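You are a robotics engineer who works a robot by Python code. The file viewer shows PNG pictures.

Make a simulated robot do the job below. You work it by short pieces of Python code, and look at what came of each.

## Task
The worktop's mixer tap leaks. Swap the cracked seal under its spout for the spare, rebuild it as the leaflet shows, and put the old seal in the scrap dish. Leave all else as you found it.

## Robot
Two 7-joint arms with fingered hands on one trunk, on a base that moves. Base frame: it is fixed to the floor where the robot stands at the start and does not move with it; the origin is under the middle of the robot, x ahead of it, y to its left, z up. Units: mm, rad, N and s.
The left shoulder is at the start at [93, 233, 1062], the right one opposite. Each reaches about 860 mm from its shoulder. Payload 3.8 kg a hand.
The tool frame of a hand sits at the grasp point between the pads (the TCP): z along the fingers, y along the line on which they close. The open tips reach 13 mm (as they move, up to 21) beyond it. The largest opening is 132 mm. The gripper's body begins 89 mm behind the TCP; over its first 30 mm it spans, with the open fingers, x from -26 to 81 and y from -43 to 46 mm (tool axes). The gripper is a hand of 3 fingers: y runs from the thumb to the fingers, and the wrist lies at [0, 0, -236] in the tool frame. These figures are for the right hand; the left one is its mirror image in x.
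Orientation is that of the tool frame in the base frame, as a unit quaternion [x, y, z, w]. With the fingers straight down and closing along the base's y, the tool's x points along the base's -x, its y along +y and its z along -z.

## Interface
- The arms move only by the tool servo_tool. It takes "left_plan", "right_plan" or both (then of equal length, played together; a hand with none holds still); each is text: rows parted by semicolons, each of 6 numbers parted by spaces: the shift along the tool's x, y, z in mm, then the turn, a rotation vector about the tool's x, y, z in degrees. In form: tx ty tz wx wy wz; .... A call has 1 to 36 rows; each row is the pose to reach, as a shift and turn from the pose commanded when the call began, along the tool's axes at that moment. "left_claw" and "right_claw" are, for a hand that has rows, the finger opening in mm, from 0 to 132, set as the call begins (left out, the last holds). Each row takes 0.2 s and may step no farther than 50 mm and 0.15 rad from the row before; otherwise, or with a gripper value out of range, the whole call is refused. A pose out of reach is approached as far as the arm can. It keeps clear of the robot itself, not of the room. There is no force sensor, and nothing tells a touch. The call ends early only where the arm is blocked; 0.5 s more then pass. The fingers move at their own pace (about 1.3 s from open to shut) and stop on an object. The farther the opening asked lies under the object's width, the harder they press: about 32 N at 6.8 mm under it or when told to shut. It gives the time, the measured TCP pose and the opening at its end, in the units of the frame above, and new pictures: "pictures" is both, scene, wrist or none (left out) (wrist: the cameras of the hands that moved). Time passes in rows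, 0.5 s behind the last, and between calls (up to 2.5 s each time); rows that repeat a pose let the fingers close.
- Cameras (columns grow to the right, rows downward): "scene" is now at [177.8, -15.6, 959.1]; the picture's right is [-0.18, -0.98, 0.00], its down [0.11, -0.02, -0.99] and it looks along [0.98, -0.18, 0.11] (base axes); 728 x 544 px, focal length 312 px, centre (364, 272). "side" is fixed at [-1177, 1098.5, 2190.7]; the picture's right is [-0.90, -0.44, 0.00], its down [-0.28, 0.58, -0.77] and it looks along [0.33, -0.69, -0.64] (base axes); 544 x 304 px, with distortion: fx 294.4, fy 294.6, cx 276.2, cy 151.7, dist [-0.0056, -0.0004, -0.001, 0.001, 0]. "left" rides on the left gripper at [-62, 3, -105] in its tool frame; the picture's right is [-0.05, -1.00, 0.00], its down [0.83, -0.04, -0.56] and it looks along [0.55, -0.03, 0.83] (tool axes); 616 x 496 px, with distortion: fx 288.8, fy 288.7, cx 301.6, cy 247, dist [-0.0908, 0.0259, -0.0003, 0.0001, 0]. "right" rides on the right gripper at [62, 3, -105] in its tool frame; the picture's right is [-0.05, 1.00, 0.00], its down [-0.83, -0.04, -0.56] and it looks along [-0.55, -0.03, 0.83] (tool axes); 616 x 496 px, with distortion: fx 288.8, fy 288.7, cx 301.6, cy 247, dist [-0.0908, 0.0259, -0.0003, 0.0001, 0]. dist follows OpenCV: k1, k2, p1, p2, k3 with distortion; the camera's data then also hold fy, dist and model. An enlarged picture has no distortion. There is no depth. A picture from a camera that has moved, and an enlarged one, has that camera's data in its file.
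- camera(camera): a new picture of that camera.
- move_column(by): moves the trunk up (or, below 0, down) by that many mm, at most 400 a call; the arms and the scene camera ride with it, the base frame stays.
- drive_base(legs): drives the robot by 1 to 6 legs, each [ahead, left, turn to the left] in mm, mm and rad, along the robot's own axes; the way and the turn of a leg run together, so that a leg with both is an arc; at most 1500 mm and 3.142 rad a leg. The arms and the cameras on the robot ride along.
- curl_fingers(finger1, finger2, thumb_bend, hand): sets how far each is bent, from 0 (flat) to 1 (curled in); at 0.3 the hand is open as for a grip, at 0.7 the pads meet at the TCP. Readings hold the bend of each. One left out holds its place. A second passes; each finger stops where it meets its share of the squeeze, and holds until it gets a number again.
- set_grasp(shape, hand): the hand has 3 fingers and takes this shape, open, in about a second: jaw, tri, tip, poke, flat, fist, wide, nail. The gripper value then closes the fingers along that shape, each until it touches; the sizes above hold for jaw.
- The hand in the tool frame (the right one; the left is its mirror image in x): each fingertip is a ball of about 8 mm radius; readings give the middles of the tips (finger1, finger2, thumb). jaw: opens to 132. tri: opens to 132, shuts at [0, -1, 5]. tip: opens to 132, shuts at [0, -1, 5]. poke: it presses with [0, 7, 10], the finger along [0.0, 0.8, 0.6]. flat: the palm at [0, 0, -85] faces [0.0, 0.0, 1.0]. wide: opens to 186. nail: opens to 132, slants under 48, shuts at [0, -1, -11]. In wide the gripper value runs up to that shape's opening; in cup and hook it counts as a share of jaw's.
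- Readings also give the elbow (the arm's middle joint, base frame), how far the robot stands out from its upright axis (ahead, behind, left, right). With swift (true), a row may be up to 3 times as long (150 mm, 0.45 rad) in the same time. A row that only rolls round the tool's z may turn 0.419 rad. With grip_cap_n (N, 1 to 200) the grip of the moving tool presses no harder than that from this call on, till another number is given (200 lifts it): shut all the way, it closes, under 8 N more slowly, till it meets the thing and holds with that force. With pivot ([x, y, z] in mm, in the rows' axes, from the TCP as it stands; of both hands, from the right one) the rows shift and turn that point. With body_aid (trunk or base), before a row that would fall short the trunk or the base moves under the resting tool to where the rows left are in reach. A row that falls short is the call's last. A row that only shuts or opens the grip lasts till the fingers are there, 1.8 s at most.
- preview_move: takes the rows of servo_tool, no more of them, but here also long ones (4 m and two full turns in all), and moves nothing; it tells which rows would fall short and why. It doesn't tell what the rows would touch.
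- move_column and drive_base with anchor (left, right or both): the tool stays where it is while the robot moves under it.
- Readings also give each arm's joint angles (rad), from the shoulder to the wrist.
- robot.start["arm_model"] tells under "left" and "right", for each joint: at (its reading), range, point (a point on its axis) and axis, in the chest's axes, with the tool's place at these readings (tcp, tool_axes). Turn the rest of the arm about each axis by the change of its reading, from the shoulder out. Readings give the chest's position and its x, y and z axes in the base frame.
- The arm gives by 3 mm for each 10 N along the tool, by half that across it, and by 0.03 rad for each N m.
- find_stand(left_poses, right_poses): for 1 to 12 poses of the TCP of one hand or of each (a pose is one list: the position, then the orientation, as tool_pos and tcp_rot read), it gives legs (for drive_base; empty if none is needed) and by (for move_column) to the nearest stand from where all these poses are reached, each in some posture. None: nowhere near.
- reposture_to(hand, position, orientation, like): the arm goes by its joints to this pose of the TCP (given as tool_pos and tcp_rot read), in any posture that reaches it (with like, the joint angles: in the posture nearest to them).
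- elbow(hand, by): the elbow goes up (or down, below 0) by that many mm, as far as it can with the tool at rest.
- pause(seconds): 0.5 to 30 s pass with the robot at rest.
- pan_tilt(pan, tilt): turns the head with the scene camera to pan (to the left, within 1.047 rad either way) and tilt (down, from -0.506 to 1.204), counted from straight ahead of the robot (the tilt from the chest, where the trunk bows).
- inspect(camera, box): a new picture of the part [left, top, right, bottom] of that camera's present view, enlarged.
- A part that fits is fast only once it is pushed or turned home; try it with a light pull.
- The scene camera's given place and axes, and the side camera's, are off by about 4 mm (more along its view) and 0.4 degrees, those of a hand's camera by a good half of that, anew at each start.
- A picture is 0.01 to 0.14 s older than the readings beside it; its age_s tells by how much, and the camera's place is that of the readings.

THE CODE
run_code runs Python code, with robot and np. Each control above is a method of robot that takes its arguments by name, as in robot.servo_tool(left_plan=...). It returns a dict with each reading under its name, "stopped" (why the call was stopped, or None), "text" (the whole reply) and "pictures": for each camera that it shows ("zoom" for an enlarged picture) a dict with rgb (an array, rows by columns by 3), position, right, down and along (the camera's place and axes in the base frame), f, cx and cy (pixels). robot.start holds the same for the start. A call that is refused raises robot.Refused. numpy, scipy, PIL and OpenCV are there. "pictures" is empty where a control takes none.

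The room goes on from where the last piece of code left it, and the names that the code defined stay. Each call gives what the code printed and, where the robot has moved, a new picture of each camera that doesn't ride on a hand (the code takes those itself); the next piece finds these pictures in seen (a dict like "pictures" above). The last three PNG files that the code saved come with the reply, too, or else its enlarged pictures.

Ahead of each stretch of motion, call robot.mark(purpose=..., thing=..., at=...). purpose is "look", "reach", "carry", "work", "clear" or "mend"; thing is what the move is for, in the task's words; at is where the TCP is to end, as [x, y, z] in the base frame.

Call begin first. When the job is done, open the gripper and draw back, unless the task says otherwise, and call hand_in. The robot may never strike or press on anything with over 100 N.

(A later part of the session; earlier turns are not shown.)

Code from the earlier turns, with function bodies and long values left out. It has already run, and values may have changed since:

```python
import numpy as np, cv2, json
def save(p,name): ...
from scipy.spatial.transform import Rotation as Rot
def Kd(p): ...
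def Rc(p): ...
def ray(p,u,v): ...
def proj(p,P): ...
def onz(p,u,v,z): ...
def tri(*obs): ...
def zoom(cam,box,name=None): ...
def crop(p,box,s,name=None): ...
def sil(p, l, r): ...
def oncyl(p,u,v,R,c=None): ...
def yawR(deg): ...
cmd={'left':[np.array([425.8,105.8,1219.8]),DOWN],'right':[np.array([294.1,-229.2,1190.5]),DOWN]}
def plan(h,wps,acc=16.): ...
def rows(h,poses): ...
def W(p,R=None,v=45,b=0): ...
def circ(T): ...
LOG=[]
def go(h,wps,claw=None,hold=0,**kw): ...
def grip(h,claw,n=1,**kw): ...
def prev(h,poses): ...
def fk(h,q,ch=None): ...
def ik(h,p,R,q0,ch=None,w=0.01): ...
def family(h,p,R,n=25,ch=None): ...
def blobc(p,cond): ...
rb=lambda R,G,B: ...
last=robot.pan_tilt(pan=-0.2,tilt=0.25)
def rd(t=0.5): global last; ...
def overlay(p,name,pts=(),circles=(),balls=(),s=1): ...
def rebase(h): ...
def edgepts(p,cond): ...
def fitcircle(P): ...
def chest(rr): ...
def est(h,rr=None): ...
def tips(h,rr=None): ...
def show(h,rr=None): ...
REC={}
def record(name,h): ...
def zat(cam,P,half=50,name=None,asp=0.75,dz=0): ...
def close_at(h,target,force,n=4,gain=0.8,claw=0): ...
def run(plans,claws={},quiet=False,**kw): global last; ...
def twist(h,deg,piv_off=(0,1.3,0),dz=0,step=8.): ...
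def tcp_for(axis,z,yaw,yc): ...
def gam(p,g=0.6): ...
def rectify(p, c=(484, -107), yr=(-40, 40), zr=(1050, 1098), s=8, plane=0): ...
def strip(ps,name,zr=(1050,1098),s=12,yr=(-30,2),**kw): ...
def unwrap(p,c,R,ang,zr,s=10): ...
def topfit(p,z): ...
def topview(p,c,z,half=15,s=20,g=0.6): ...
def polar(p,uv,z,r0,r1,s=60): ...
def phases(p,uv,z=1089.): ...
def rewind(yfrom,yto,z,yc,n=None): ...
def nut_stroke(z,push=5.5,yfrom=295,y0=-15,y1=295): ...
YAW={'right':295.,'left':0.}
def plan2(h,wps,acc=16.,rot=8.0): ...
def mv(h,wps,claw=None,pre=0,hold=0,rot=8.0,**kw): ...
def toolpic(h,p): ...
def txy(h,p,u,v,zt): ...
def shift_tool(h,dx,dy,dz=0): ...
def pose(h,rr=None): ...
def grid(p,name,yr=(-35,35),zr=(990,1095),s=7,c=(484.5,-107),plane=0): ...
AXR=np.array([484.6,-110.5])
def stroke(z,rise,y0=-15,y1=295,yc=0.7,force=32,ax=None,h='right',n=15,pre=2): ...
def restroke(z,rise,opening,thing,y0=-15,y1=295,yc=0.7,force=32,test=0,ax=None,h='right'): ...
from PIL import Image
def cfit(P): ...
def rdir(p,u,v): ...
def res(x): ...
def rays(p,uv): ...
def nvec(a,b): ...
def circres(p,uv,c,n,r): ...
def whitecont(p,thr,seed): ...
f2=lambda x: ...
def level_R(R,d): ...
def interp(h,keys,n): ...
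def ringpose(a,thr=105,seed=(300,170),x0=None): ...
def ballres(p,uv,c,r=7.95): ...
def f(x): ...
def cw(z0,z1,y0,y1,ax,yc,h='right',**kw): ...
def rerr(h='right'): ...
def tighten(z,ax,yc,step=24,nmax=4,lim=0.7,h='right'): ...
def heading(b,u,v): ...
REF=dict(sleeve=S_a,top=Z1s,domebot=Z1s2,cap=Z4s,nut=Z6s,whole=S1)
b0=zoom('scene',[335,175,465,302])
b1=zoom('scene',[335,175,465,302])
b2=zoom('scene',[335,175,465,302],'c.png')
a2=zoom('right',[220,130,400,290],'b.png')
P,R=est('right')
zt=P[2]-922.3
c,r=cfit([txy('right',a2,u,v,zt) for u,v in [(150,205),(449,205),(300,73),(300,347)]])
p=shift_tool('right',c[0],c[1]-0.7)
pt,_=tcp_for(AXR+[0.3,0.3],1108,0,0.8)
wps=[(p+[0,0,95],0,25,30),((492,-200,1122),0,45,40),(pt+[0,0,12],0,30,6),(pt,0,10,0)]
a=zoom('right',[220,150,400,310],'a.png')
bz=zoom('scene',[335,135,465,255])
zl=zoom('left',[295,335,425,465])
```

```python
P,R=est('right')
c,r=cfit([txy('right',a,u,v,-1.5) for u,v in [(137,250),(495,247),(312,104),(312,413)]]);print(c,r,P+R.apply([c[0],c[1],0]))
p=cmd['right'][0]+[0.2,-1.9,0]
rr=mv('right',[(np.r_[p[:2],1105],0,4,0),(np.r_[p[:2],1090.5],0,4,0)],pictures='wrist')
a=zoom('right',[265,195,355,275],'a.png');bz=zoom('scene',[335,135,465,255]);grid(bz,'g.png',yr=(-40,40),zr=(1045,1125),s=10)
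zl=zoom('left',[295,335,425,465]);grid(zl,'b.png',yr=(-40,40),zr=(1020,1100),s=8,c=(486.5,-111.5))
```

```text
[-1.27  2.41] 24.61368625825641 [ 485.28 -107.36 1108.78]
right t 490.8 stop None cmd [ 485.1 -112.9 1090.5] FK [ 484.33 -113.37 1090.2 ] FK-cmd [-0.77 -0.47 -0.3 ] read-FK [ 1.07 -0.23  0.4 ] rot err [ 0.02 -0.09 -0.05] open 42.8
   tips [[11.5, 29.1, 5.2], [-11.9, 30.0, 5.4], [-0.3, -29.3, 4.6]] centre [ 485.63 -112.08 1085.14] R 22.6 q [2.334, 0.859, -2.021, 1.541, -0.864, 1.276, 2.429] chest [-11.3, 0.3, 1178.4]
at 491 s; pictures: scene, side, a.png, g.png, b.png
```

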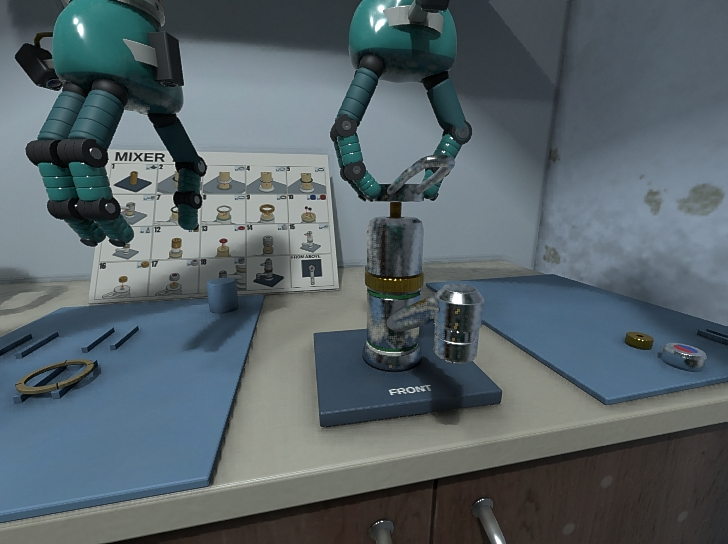

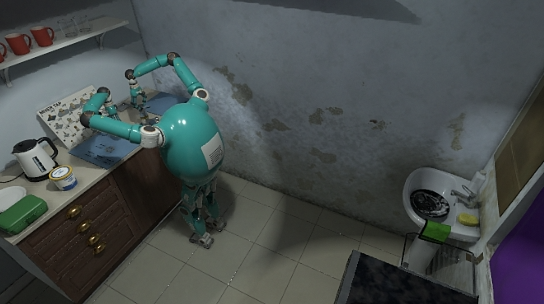

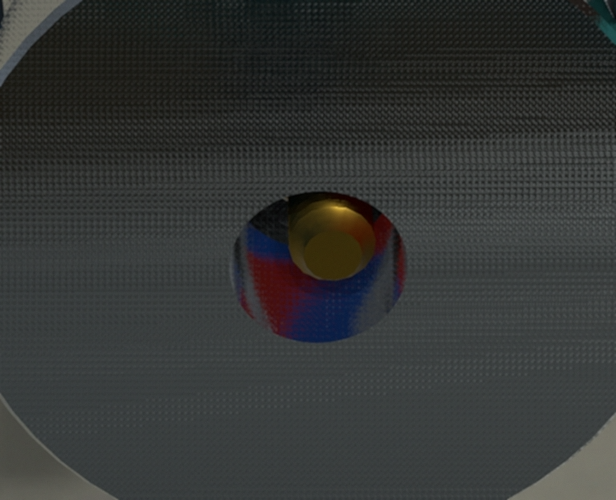

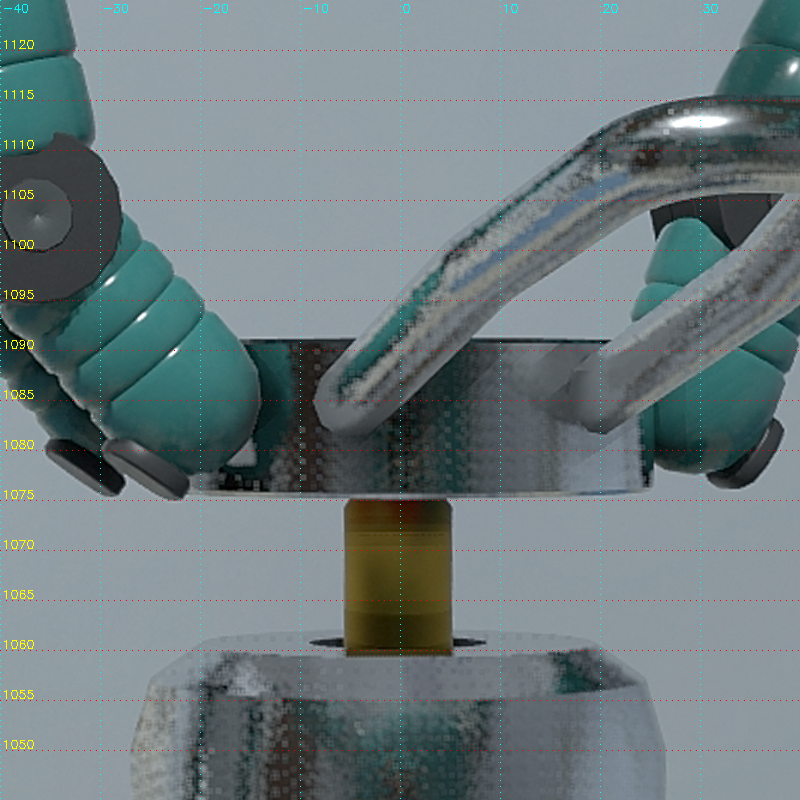

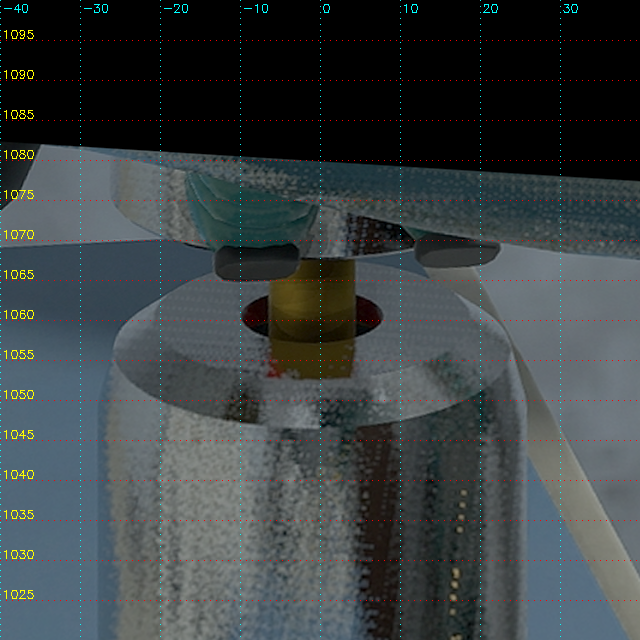

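```python
p=cmd['right'][0]+[-0.4,0.9,0]
rr=mv('right',[(np.r_[p[:2],1090.3],1.5,3,0),(np.r_[p[:2],1084],1.5,3,0),(np.r_[p[:2],1076],1.5,4,0)],grip_cap_n=22)
b0=zoom('scene',[335,150,465,260])
robot.mark(purpose='work',thing='lever',at=[p[0],p[1],1074])
rr=run({'right':[(np.r_[p[:2],z],yawR(1.5)) for z in (1073.5,1071,1070)]})
b1=zoom('scene',[335,150,465,260],'c.png');strip([REF['nut'],b0,b1],'s.png',zr=(1045,1100),s=10,yr=(-28,14));a=zoom('right',[220,150,400,310],'a.png')
```

```text
right t 492.5 stop None cmd [ 484.7 -112.  1076. ] FK [ 483.32 -111.41 1075.07] FK-cmd [-1.38  0.59 -0.93] read-FK [-0.42 -0.39 -0.27] rot err [ 0.01 -0.08 -0.02] open 42.3
   tips [[11.9, 28.1, 5.4], [-11.9, 30.0, 4.6], [-0.3, -29.3, 4.6]] centre [ 485.53 -110.25 1070.21] R 22.5 q [2.313, 0.853, -2.023, 1.562, -0.883, 1.244, 2.421] chest [-11.3, 0.3, 1178.4]
right t 493.2 stop None cmd [ 484.7 -112.  1070. ] FK [ 482.77 -113.15 1075.03] FK-cmd [-1.93 -1.15  5.03] read-FK [ 0.13  2.05 -0.43] rot err [ 0.21 -0.32 -0.12] open 42.5
   tips [[11.9, 28.1, 5.4], [-11.9, 30.0, 4.6], [-0.3, -29.3, 4.6]] centre [ 485.   -111.97 1070.19] R 22.5 q [2.309, 0.855, -2.023, 1.566, -0.887, 1.236, 2.424] chest [-12.5, -1.3, 1179.7]
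at 493 s; pictures: scene, side, c.png, s.png, a.png
```

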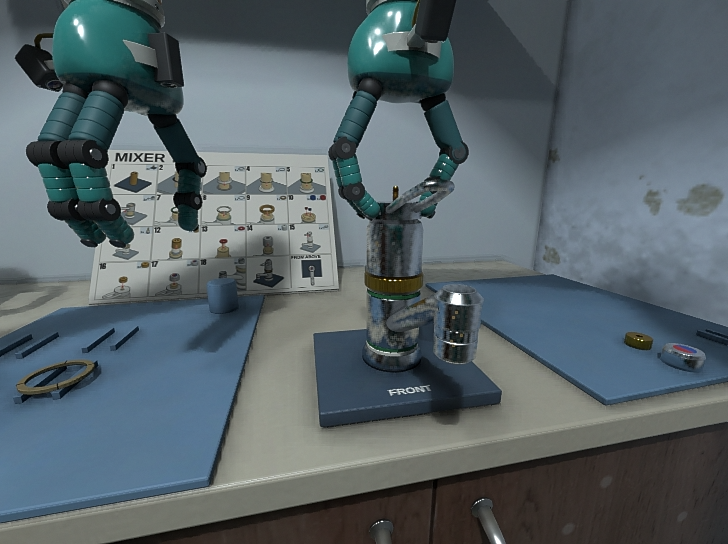

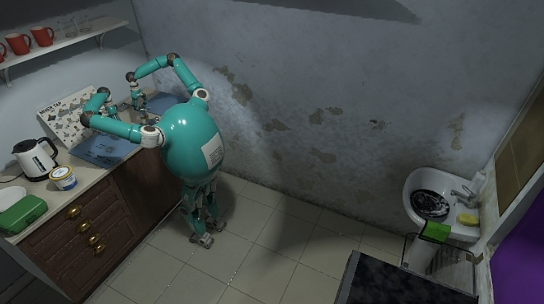

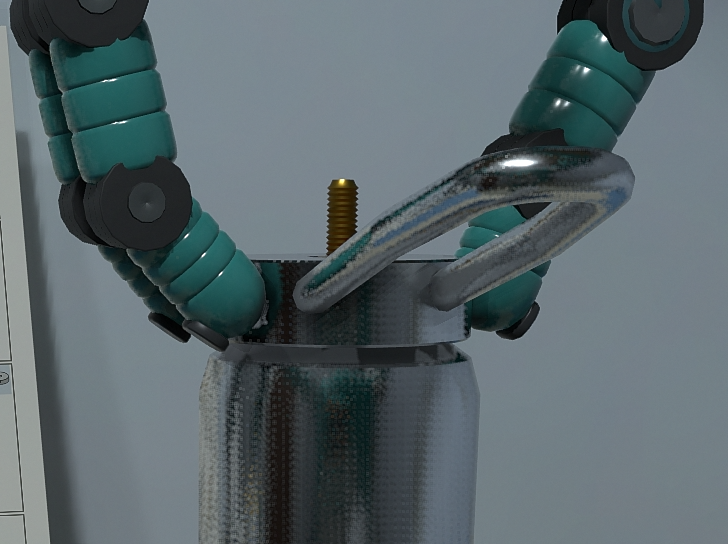

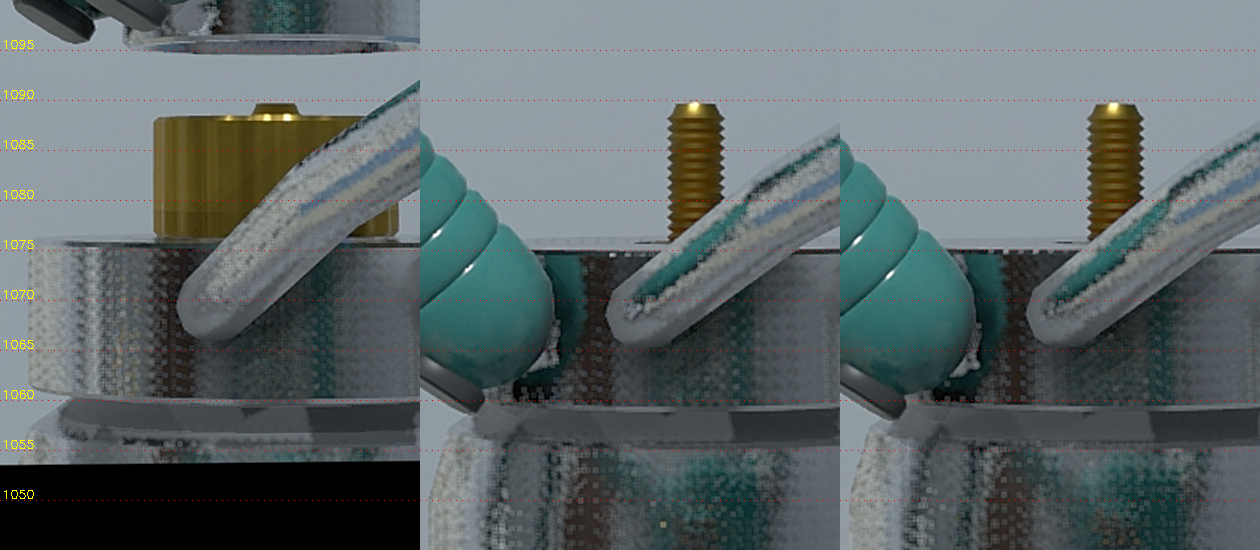

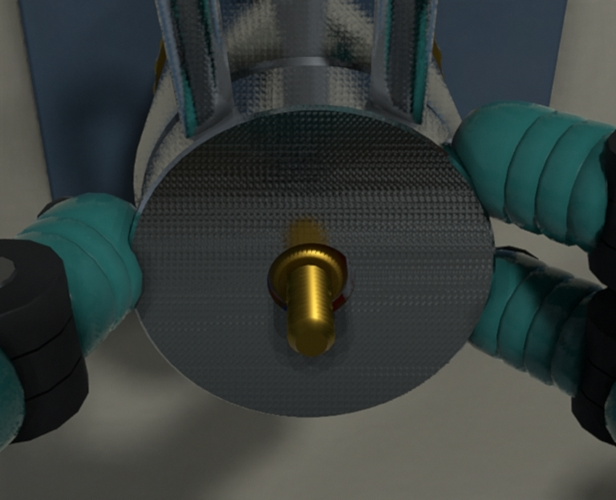

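```python
p=cmd['right'][0]+[0.4,-0.3,0]
rr=run({'right':[(np.r_[p[:2],z],yawR(1.5)) for z in (1068,1066.5,1066.5)]},grip_cap_n=40)
b2=zoom('scene',[335,150,465,260]);a2=zoom('right',[220,150,400,310],'a.png')
rr=run({'right':[(np.r_[p[:2],z],yawR(1.5)) for z in (1070,1074,1076.5,1078)]},grip_cap_n=22)
b3=zoom('scene',[335,150,465,260],'c.png');strip([b1,b2,b3],'s.png',zr=(1045,1100),s=10,yr=(-14,28))
```

```text
right t 493.9 stop None cmd [ 485.1 -112.3 1066.5] FK [ 482.49 -113.12 1073.22] FK-cmd [-2.61 -0.82  6.72] read-FK [1.21 2.02 0.88] rot err [ 0.29 -0.25 -0.17] open 42.3
   tips [[11.9, 27.6, 3.8], [-11.9, 30.0, 4.6], [0.5, -27.0, 2.5]] centre [ 485.15 -110.88 1069.64] R 21.3 q [2.306, 0.857, -2.023, 1.564, -0.887, 1.236, 2.421] chest [-13.5, -0.2, 1178.5]
right t 495.0 stop None cmd [ 485.1 -112.3 1078. ] FK [ 485.02 -111.32 1076.1 ] FK-cmd [-0.08  0.98 -1.9 ] read-FK [-0.72 -0.18  0.7 ] rot err [ 0.12 -0.07 -0.07] open 42.4
   tips [[11.2, 28.3, 5.0], [-11.9, 30.0, 4.6], [0.5, -29.4, 4.7]] centre [ 487.42 -110.27 1071.36] R 22.5 q [2.313, 0.853, -2.019, 1.553, -0.881, 1.251, 2.417] chest [-11.0, 0.3, 1177.3]
at 495 s; pictures: scene, side, a.png, c.png, s.png
```

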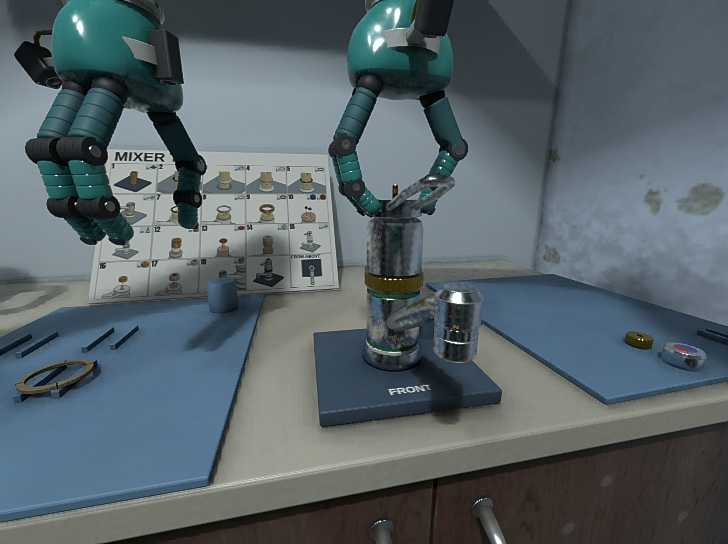

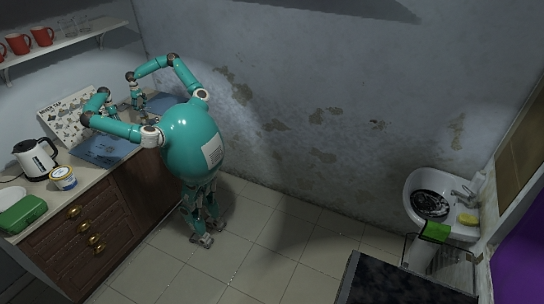

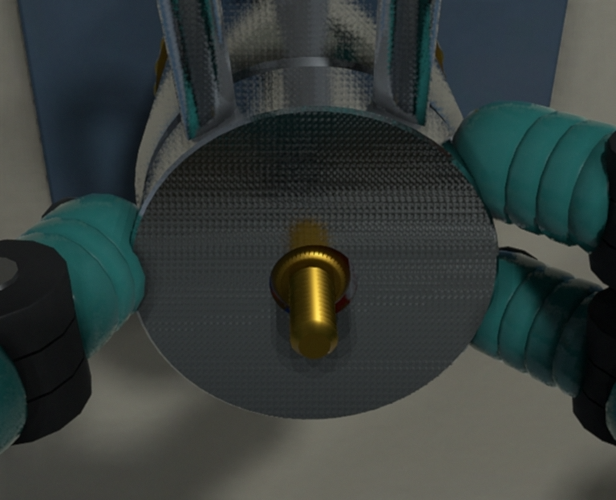

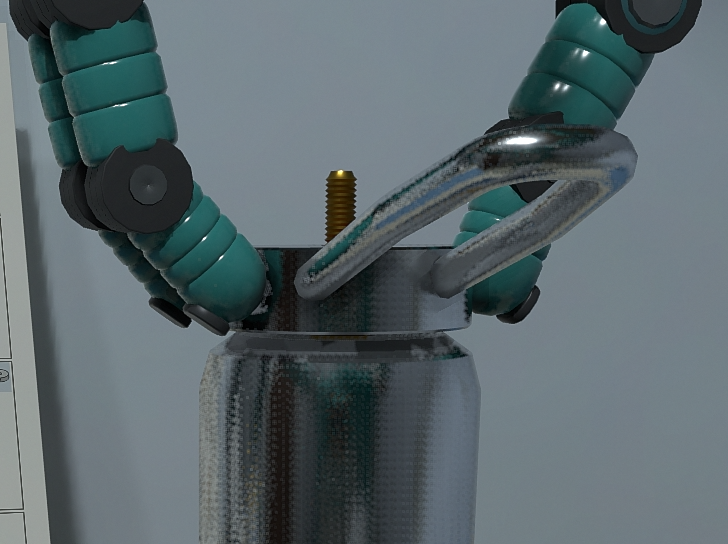

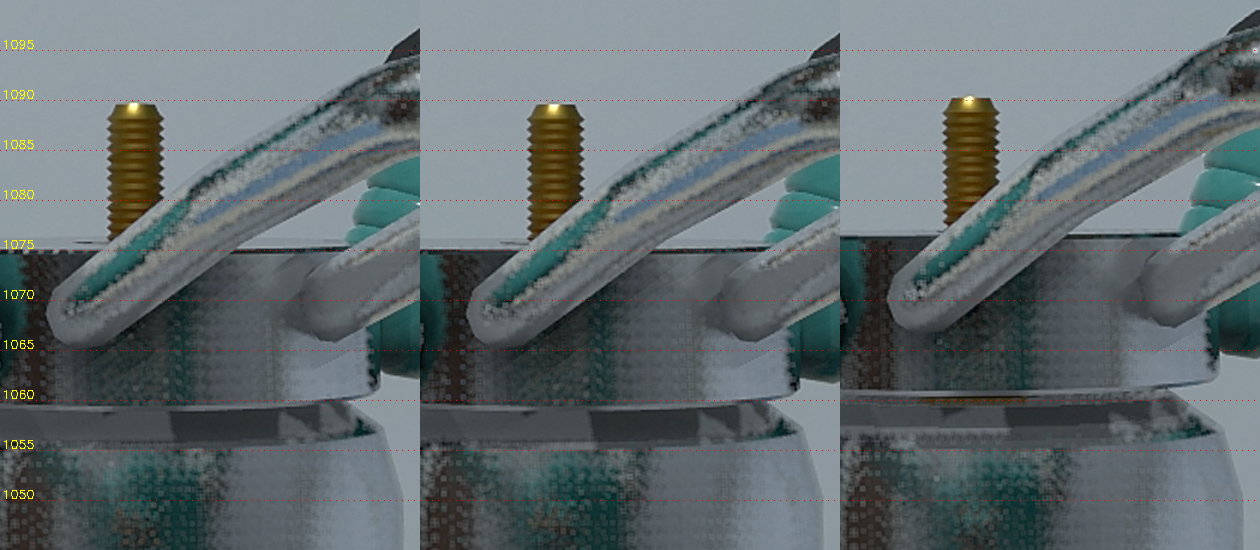

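```python
print(REC['nut_off']['cmd'],REC['nut_off']['fk'],REC['nut_on']['cmd'],REC['nut_on']['fk'])
rr=run({'right':[(np.r_[p[:2]+[-0.3,-0.4],1075.8],yawR(1.5))]},quiet=True)
robot.mark(purpose='reach',thing='brass nut',at=[464,-410,922])
p=cmd['right'][0].copy()
rr=mv('right',[(p+[0,0,50],1,30,14),((480,-230,1115),0,45,50),((464.5,-410,1020),0,45,40),((464.5,-410,950),0,30,0)],claw=56,pre=2,pictures='wrist')
a=zoom('right',[220,130,400,290],'a.png');b4=zoom('scene',[335,150,465,260],'c.png');strip([REF['nut'],b1,b4],'s.png',zr=(1045,1100),s=10,yr=(-28,14))
```

```text
[ 465.  -410.   920.9] [ 463.68 -410.37  923.58] [ 485.9 -111.5 1091.6] [ 485.45 -112.8  1090.66]
right t 499.8 stop None cmd [ 464.5 -410.   950. ] FK [ 464.54 -410.78  949.55] FK-cmd [ 0.04 -0.78 -0.45] read-FK [0.16 0.38 1.85] rot err [ 0.07  0.25 -0.12] open 55.8
   tips [[12.0, 35.8, 5.1], [-11.8, 36.2, 4.7], [-0.6, -37.1, 4.3]] centre [ 465.02 -410.35  944.86] R 29.5 q [2.012, 1.428, -2.162, 1.628, -1.166, 1.117, 1.95] chest [-10.8, 0.5, 1177.0]
at 500 s; pictures: scene, side, a.png, c.png, s.png
```

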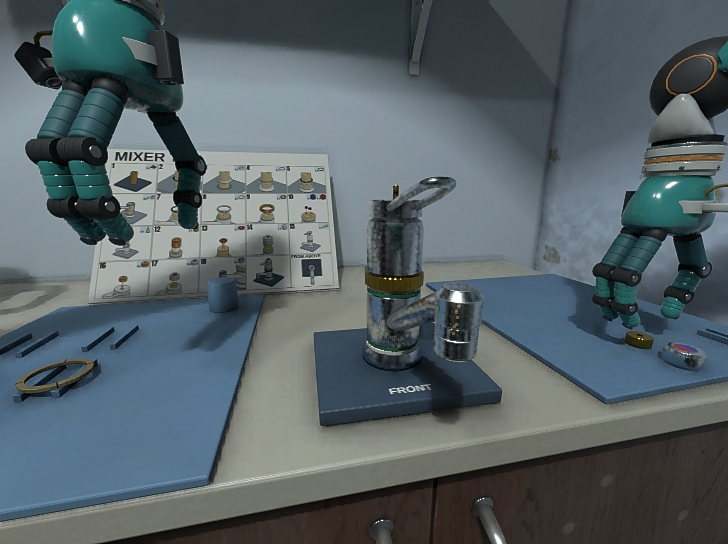

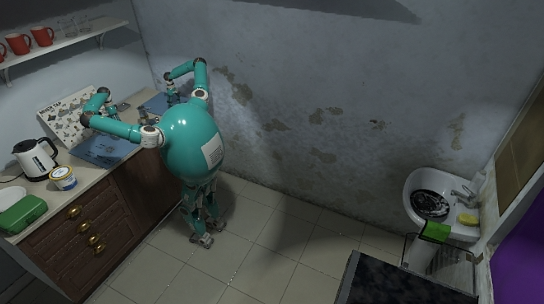

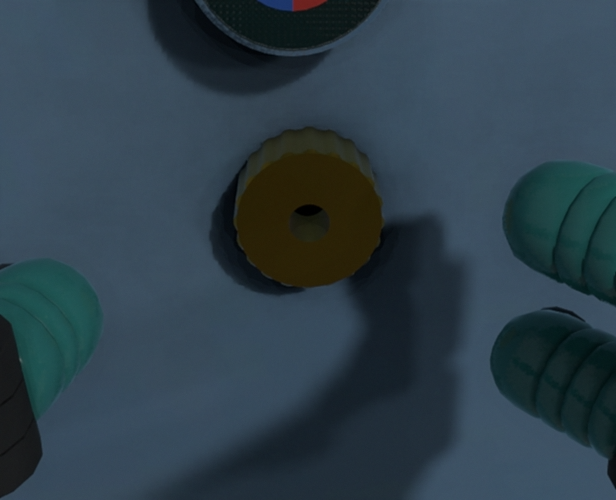

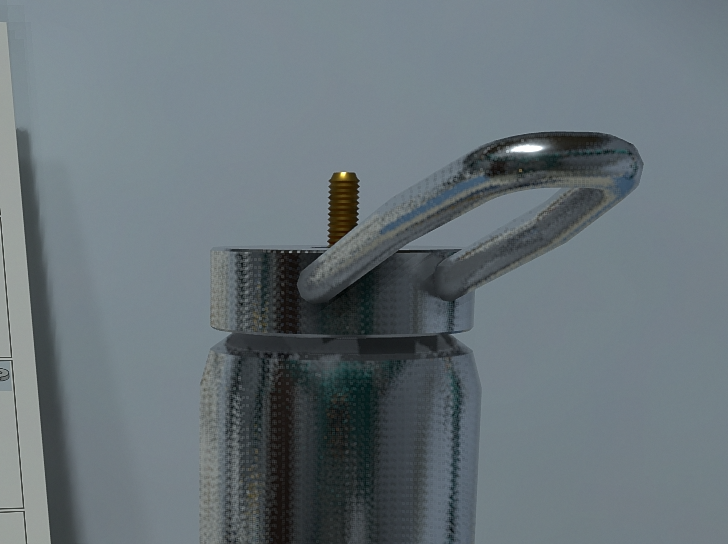

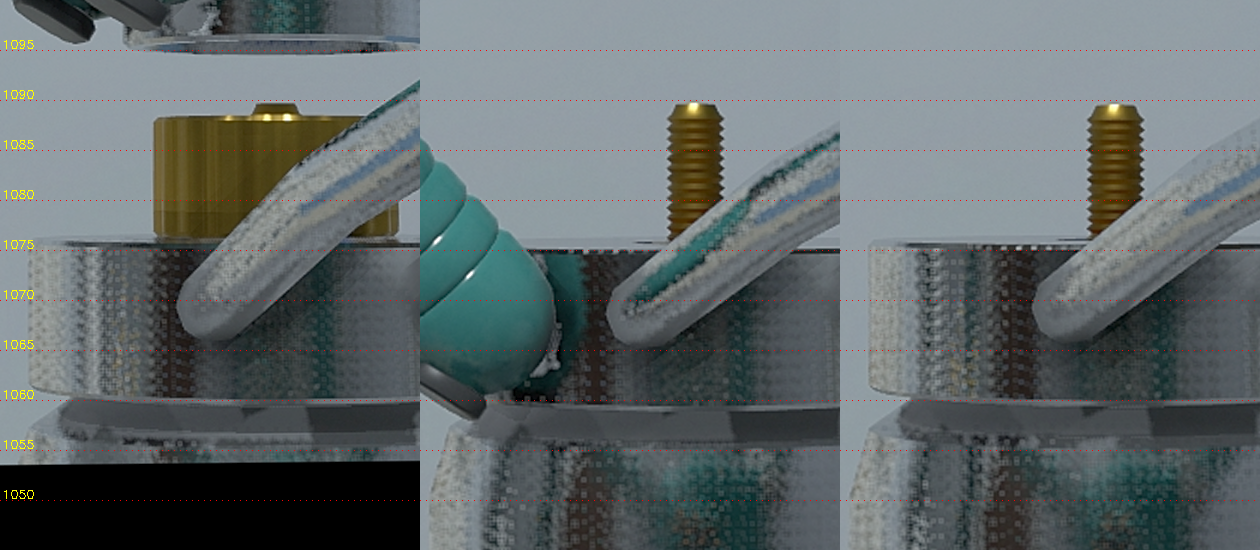

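```python
L=[r for r in LOG if abs(r['t']-483.8)<0.06][0];pr=L['pictures']['right'];P,R=est('right',L)
hub=np.array([-0.03,0.83])
al_=np.radians(2.2);ex=np.array([np.cos(al_),np.sin(al_)]);ey=np.array([-np.sin(al_),np.cos(al_)])
im=crop(pr,[230,0,390,230],4) if False else None
Image.fromarray(pr['rgb'][0:240,220:400]).resize((720,960),Image.BICUBIC).save('a.png')
# left bar centre line in the scene picture, cut with planes at several lateral offsets
for lat in (14,16,18):
    hd=np.radians(2.0);d=-np.array([np.cos(hd),np.sin(hd)]);n=np.array([-np.sin(hd),np.cos(hd)]);o_=[]
    for uv in [(318,284),(385,232),(440,196),(490,168)]:
        o,w=ray(b4,*uv);t_=((np.array([484.5,-107])+lat*n-o[:2])@n)/(w[:2]@n);X=o+t_*w;o_.append((round((X[:2]-[484.5,-107])@d,1),round(X[2]+1.2,1)))
    print(lat,o_)
```

```text
14 [(np.float64(27.4), np.float64(1071.9)), (np.float64(58.4), np.float64(1080.9)), (np.float64(78.9), np.float64(1085.9)), (np.float64(94.6), np.float64(1089.2))]
16 [(np.float64(33.5), np.float64(1072.2)), (np.float64(63.7), np.float64(1081.0)), (np.float64(83.7), np.float64(1085.9)), (np.float64(99.0), np.float64(1089.1))]
18 [(np.float64(39.5), np.float64(1072.5)), (np.float64(69.0), np.float64(1081.1)), (np.float64(88.5), np.float64(1085.9)), (np.float64(103.4), np.float64(1089.0))]
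at 500 s; pictures: a.png
```

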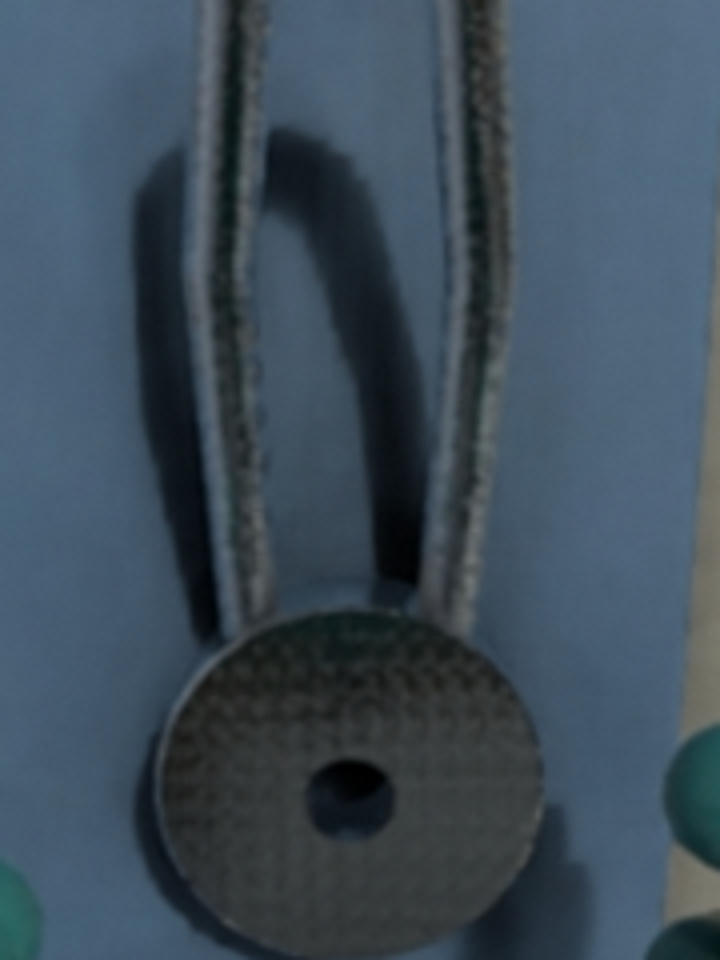

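```python
for (ul,ur,v),h_ in [((243,452,600),9),((222,484,270),19),((235,473,10),24)]:
    q=[txy('right',pr,220+u/4,v/4,P[2]-907.3-h_)[:2]-hub for u in (ul,ur)];print([(round(x@ex,1),round(x@ey,1)) for x in q])
def Rleft(pitch,az=0):
    z=np.array([0,-np.cos(np.radians(pitch)),-np.sin(np.radians(pitch))]);x=np.array([-1.,0,0]);y=np.cross(z,x)
    return Rot.from_euler('z',az,degrees=True)*Rot.from_matrix(np.c_[x,y,z])
ql=np.array(last['left_joint angles']);print(ql)
for pitch,az in [(20,0),(30,0),(40,0),(30,20)]:
    R_=Rleft(pitch,az);print(pitch,az,R_.as_matrix()[:,1],ik('left',np.array([402,-85,1088.]),R_,ql,chest(last)),np.degrees((cmd['left'][1].inv()*R_).magnitude()))
    R2=R_*Rot.from_euler('z',180,degrees=True);print('   flipped',ik('left',np.array([402,-85,1088.]),R2,ql+[0,0,0,0,0,0,1.5],chest(last)),np.degrees((cmd['left'][1].inv()*R2).magnitude()))
    R3=R_*Rot.from_euler('z',-90,degrees=True);print('   rolled',R3.as_matrix()[:,0],ik('left',np.array([402,-85,1088.]),R3,ql,chest(last)),np.degrees((cmd['left'][1].inv()*R3).magnitude()))
```

```text
[(np.float64(24.6), np.float64(-13.2)), (np.float64(24.3), np.float64(12.8))]
[(np.float64(61.2), np.float64(-13.0)), (np.float64(60.9), np.float64(13.7))]
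[(np.float64(82.2), np.float64(-10.3)), (np.float64(81.9), np.float64(11.1))]
[ 1.91  0.85 -1.44  1.49 -1.27  1.56  0.68]
20 0 [ 0.    0.34 -0.94] (array([ 1.32,  0.93, -1.03,  2.  , -1.18,  0.52, -0.54]), np.float64(5.513215997325083e-05)) 95.70985888303566
   flipped (array([ 1.41,  0.97, -1.16,  2.  , -1.04,  0.43,  2.51]), np.float64(9.513481893933192e-05)) 123.95135865279063
   rolled [-0.   -0.34  0.94] (array([ 1.39,  0.96, -1.12,  2.  , -1.08,  0.45,  0.97]), np.float64(2.5498855941416942e-05)) 72.44907910278559
30 0 [ 0.    0.5  -0.87] (array([ 1.44,  0.91, -1.05,  1.98, -1.29,  0.68, -0.34]), np.float64(9.82666612950824e-05)) 89.62670919665108
   flipped (array([ 1.56,  0.96, -1.21,  1.99, -1.16,  0.56,  2.73]), np.float64(1.1642095468940431e-05)) 120.43198031821608
   rolled [-0.   -0.5   0.87] (array([ 1.53,  0.95, -1.18,  1.99, -1.19,  0.58,  1.17]), np.float64(1.1323824284434424e-06)) 62.949897778371
40 0 [ 0.    0.64 -0.77] (array([ 1.54,  0.87, -1.05,  1.94, -1.34,  0.87, -0.22]), np.float64(8.857049839047652e-06)) 84.12681286541391
   flipped (array([ 1.71,  0.93, -1.28,  1.95, -1.19,  0.7 ,  2.84]), np.float64(5.2768278407859145e-05)) 117.35739124080452
   rolled [-0.   -0.64  0.77] (array([ 1.66,  0.92, -1.21,  1.95, -1.24,  0.74,  1.3 ]), np.float64(1.0142422534710571e-05)) 53.61191423709457
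30 20 [-0.17  0.47 -0.87] (array([ 1.48,  0.94, -1.1 ,  2.23, -2.05,  0.7 ,  0.6 ]), np.float64(4.930860617186789e-05)) 76.57980826349703
   flipped (array([ 2.47,  0.82, -2.27,  2.22, -0.75, -0.33,  2.89]), np.float64(8.393088028625045e-05)) 137.06195296044217
   rolled [ 0.17 -0.47  0.87] (array([ 1.62,  0.99, -1.27,  2.23, -2.1 ,  0.57,  2.29]), np.float64(0.0007273657379156908)) 71.06269552560838
at 500 s; pictures: none, as the robot has not moved
```

```python
P,R=est('right');zt=P[2]-919.3
c,r=cfit([txy('right',a,u,v,zt) for u,v in [(236,219),(383,219),(309,152),(309,287)]]);print(c,r)
p=shift_tool('right',c[0],c[1]-1.4);p[2]=922.3
rr=mv('right',[(p+[0,0,14],0,12,5),(p,0,8,0)],claw=34)
rr=run({'right':[(p,yawR(0))]},{'right':0},grip_cap_n=10)
robot.mark(purpose='carry',thing='brass nut',at=[AXR[0],AXR[1],1097])
rr=mv('right',[(p+[0,0,22],0,10,0)],pictures='wrist')
a=zoom('right',[250,170,370,280],'a.png');zat('scene',[464,-408,935],30,'b.png')
```

```text
[1.71 2.52] 12.15223273200774
right t 501.1 stop None cmd [ 462.79 -408.88  922.3 ] FK [ 464.41 -408.    921.69] FK-cmd [ 1.62  0.87 -0.61] read-FK [-0.61 -1.3   0.61] rot err [0.15 0.13 0.02] open 32.3
   tips [[12.1, 24.3, 5.4], [-12.6, 23.7, 5.0], [-0.9, -23.4, 3.3]] centre [ 464.11 -406.1   917.14] R 17.3 q [1.922, 1.41, -2.122, 1.63, -1.201, 1.065, 1.97] chest [-11.0, 0.6, 1177.3]
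right t 502.5 stop None cmd [ 462.79 -408.88  922.3 ] FK [ 463.34 -408.57  921.44] FK-cmd [ 0.56  0.3  -0.86] read-FK [ 0.16 -1.03  0.86] rot err [ 0.16  0.2  -0.01] open 16.9
   tips [[12.9, 15.7, 5.4], [-11.7, 16.0, 5.4], [-0.1, -16.0, 3.9]] centre [ 462.89 -406.27  916.56] R 10.3 q [1.923, 1.412, -2.124, 1.632, -1.201, 1.065, 1.97] chest [-11.1, 0.5, 1177.3]
right t 503.5 stop None cmd [ 462.79 -408.88  944.3 ] FK [ 463.52 -408.38  943.52] FK-cmd [ 0.73  0.5  -0.78] read-FK [-1.52 -0.12 -0.42] rot err [ 0.11  0.09 -0.01] open 16.9
   tips [[12.9, 15.7, 5.4], [-11.7, 16.0, 5.4], [0.5, -16.9, 4.4]] centre [ 463.08 -406.59  938.47] R 10.7 q [1.962, 1.435, -2.108, 1.639, -1.196, 1.119, 1.969] chest [-11.1, 0.5, 1177.3]
at 504 s; pictures: scene, side, a.png, b.png
```

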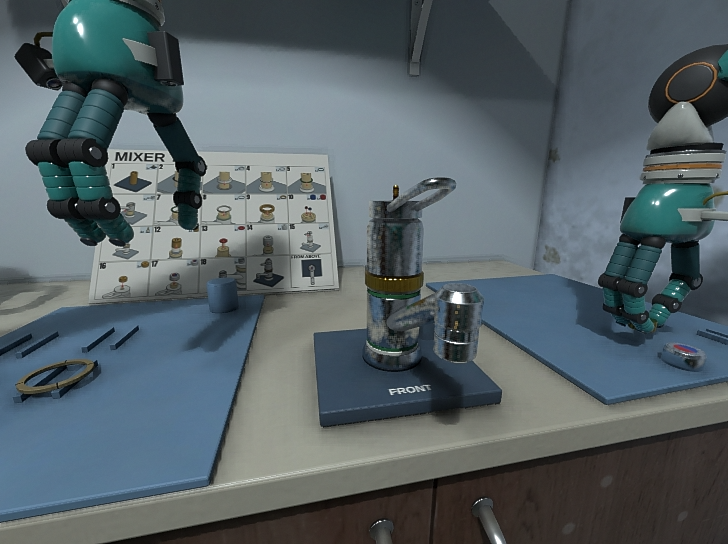

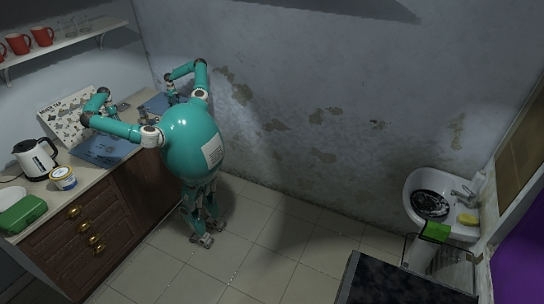

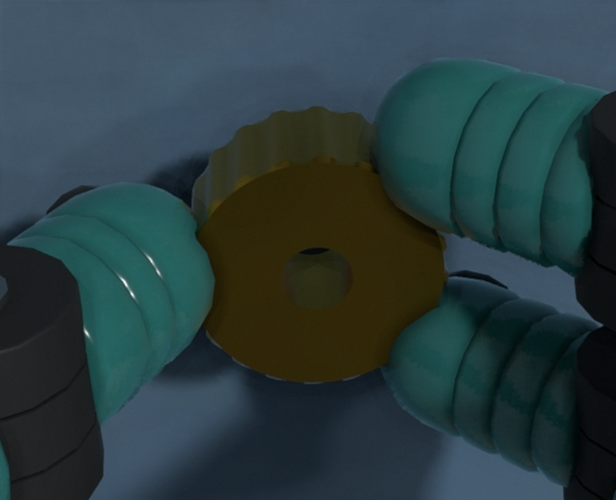

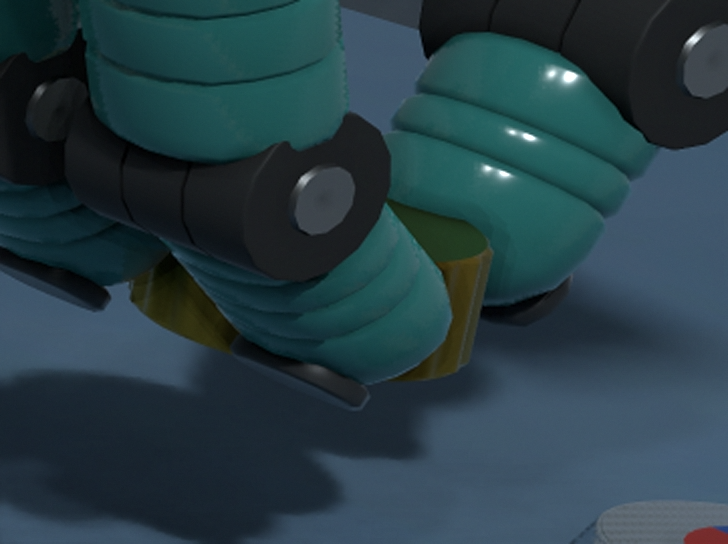

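```python
NUTC=txy('right',a,319,278,2.2);print(NUTC)
RLs=Rleft(25,8)*Rot.from_euler('z',-11,degrees=True);print(RLs.as_matrix())
if RLs.as_matrix()[2,0]<0: RLs=Rleft(25,8)*Rot.from_euler('z',11,degrees=True);print(RLs.as_matrix())
BAR=np.array([414.3,-98.7,1084.]);PLs=BAR-RLs.apply([0,-0.5,12]);zl_=RLs.apply([0,0,1.]);print(PLs)
def nutpose(z,yaw,ax): R=yawR(yaw);return np.r_[ax,z]-R.apply([NUTC[0],NUTC[1],0]),R
AXn=AXR+[0.4,0]
pt,_=nutpose(1112,295,AXn);p=cmd['right'][0].copy()
pr_,yy=plan2('right',[(p+[0,0,110],60,40,50),((480,-200,1135),250,45,40),(pt+[0,0,16],293,30,8),(pt,295,12,0)],rot=20)
pl=interp('left',(PLs-55*zl_,RLs),12);p0=cmd['left'][0]
pl+=[(PLs-d*zl_,RLs) for d in (45,30,17,10,8)]
print(len(pr_),len(pl));pl=[tuple(cmd['left'])]*max(0,len(pr_)-len(pl))+pl;pr_=pr_+[pr_[-1]]*(len(pl)-len(pr_))
sweep=[nutpose(1092,y,AXn) for y in range(270,-20,-22)]
pv=robot.preview_move(left_plan=rows('left',pl+[(PLs,RLs)]*len(sweep)),right_plan=rows('right',pr_+sweep));print(pv['text'])
```

```text
[0.01 2.52 2.2 ]
[[-0.96 -0.25  0.13]
 [-0.22  0.38 -0.9 ]
 [ 0.17 -0.89 -0.42]]
[ 412.66  -87.74 1088.63]
19 17
right hand would fall short: row 11, 12, 13, 14, 15, 16, 17, 18, 19, 20, 21, 22, 23, 24, 25 (row 11: joint 3, 7 at its end (1 is at the shoulder); short by 8.0 mm and 2.042 rad; another posture of the arm reaches the last pose; with body_aid the robot looks for a place from which the rows are in reach)
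left fingertips at the last pose, as now bent (base frame): [[415.0, -73.0, 1047.0], [392.0, -78.0, 1052.0], [424.0, -108.0, 1127.0]]
right fingertips at the last pose, as now bent (base frame): [[476.0, -95.0, 1087.0], [500.0, -101.0, 1087.0], [479.0, -129.0, 1088.0]]
at 504 s; pictures: scene, side
```

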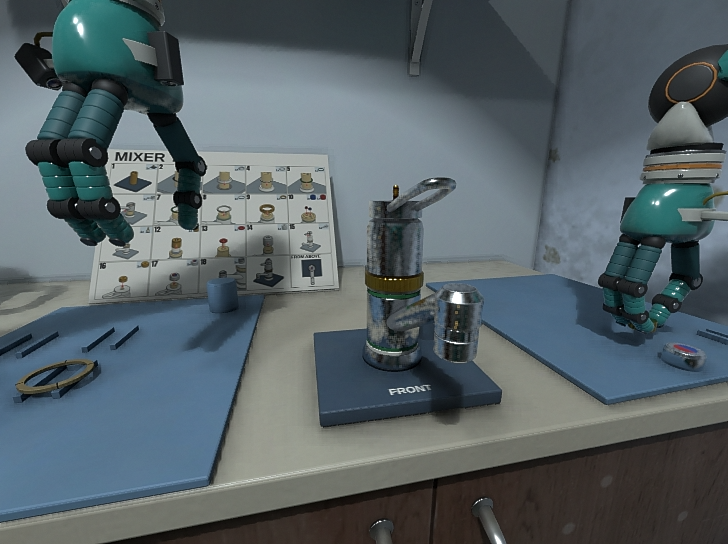

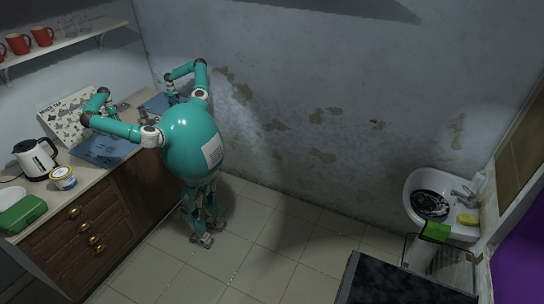

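```python
def rows_unwrap(h,poses):
    p0,R0=cmd[h];out=[];prev_=0
    for p,R in poses:
        w=(R0.inv()*R).as_rotvec(degrees=True)
        if abs(w[0])+abs(w[1])<1e-3: w[2]+=360*np.round((prev_-w[2])/360)
        prev_=w[2];out.append(' '.join('%.3f'%x for x in np.r_[R0.inv().apply(p-p0),w]))
    return '; '.join(out)
pv=robot.preview_move(left_plan=rows('left',pl+[(PLs,RLs)]*len(sweep)),right_plan=rows_unwrap('right',pr_+sweep));print(pv['text'])
print([np.round(p) for p,R in pr_])
```

```text
every row is in reach
left fingertips at the last pose, as now bent (base frame): [[415.0, -73.0, 1047.0], [392.0, -78.0, 1052.0], [424.0, -108.0, 1127.0]]
right fingertips at the last pose, as now bent (base frame): [[476.0, -95.0, 1087.0], [500.0, -101.0, 1087.0], [479.0, -129.0, 1088.0]]
[array([ 463., -409.,  953.]), array([ 463., -409.,  973.]), array([ 463., -409., 1003.]), array([ 463., -405., 1032.]), array([ 464., -393., 1052.]), array([ 465., -377., 1065.]), array([ 467., -356., 1075.]), array([ 469., -335., 1083.]), array([ 471., -314., 1091.]), array([ 472., -294., 1099.]), array([ 474., -273., 1107.]), array([ 476., -252., 1115.]), array([ 477., -230., 1123.]), array([ 479., -207., 1129.]), array([ 481., -178., 1132.]), array([ 482., -151., 1131.]), array([ 482., -125., 1129.]), array([ 483., -112., 1120.]), array([ 483., -112., 1112.])]
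at 504 s; pictures: scene, side
```

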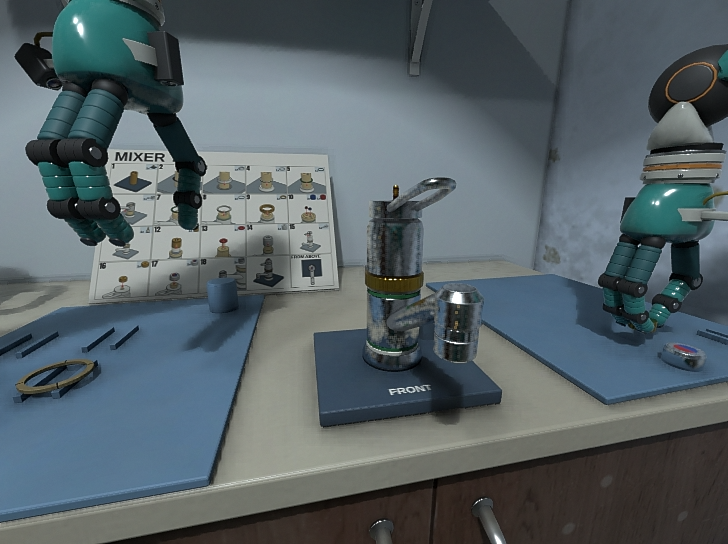

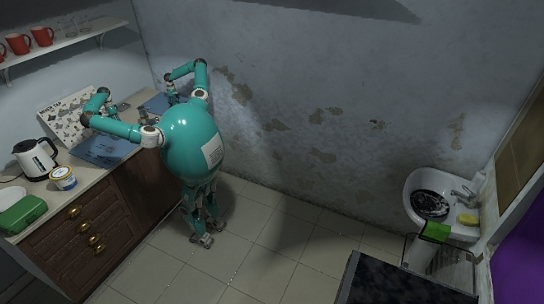

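```python
rows_wrapped=rows;rows=rows_unwrap
rr=run({'left':pl,'right':pr_},{'left':0},swift=True,grip_cap_n=10,pictures='wrist');YAW['right']=295
a=zoom('right',[250,150,370,280],'a.png');bz=zoom('scene',[335,150,465,230]);grid(bz,'g.png',yr=(-30,30),zr=(1070,1115),s=16);save(rr['pictures']['left'],'b.png')
```

```text
left t 507.8 stop None cmd [ 411.65  -80.56 1092.01] FK [ 411.97  -80.03 1092.83] FK-cmd [0.32 0.53 0.82] read-FK [ 0.03  0.23 -0.33] rot err [-0.21 -0.05  0.2 ] open 0.2
   tips [[-11.8, 2.6, 5.3], [11.9, 5.7, 3.5], [0.2, -3.0, 3.2]] centre [ 407.66  -44.64 1089.59] R 31.8 q [1.428, 0.981, -1.121, 2.075, -1.506, 0.48, 0.103] chest [-12.2, -0.1, 1178.8]
right t 507.8 stop None cmd [ 482.72 -111.57 1112.  ] FK [ 482.94 -111.33 1111.37] FK-cmd [ 0.22  0.24 -0.63] read-FK [-0.84  1.13  1.03] rot err [ 0.05  0.08 -0.06] open 16.9
   tips [[12.9, 15.7, 5.4], [-11.7, 16.0, 5.4], [0.5, -16.9, 4.4]] centre [ 484.37 -110.18 1106.3 ] R 10.7 q [1.986, 0.904, -1.421, 1.511, -1.196, 1.63, -2.545] chest [-12.2, -0.1, 1178.8]
at 508 s; pictures: scene, side, a.png, g.png, b.png
```

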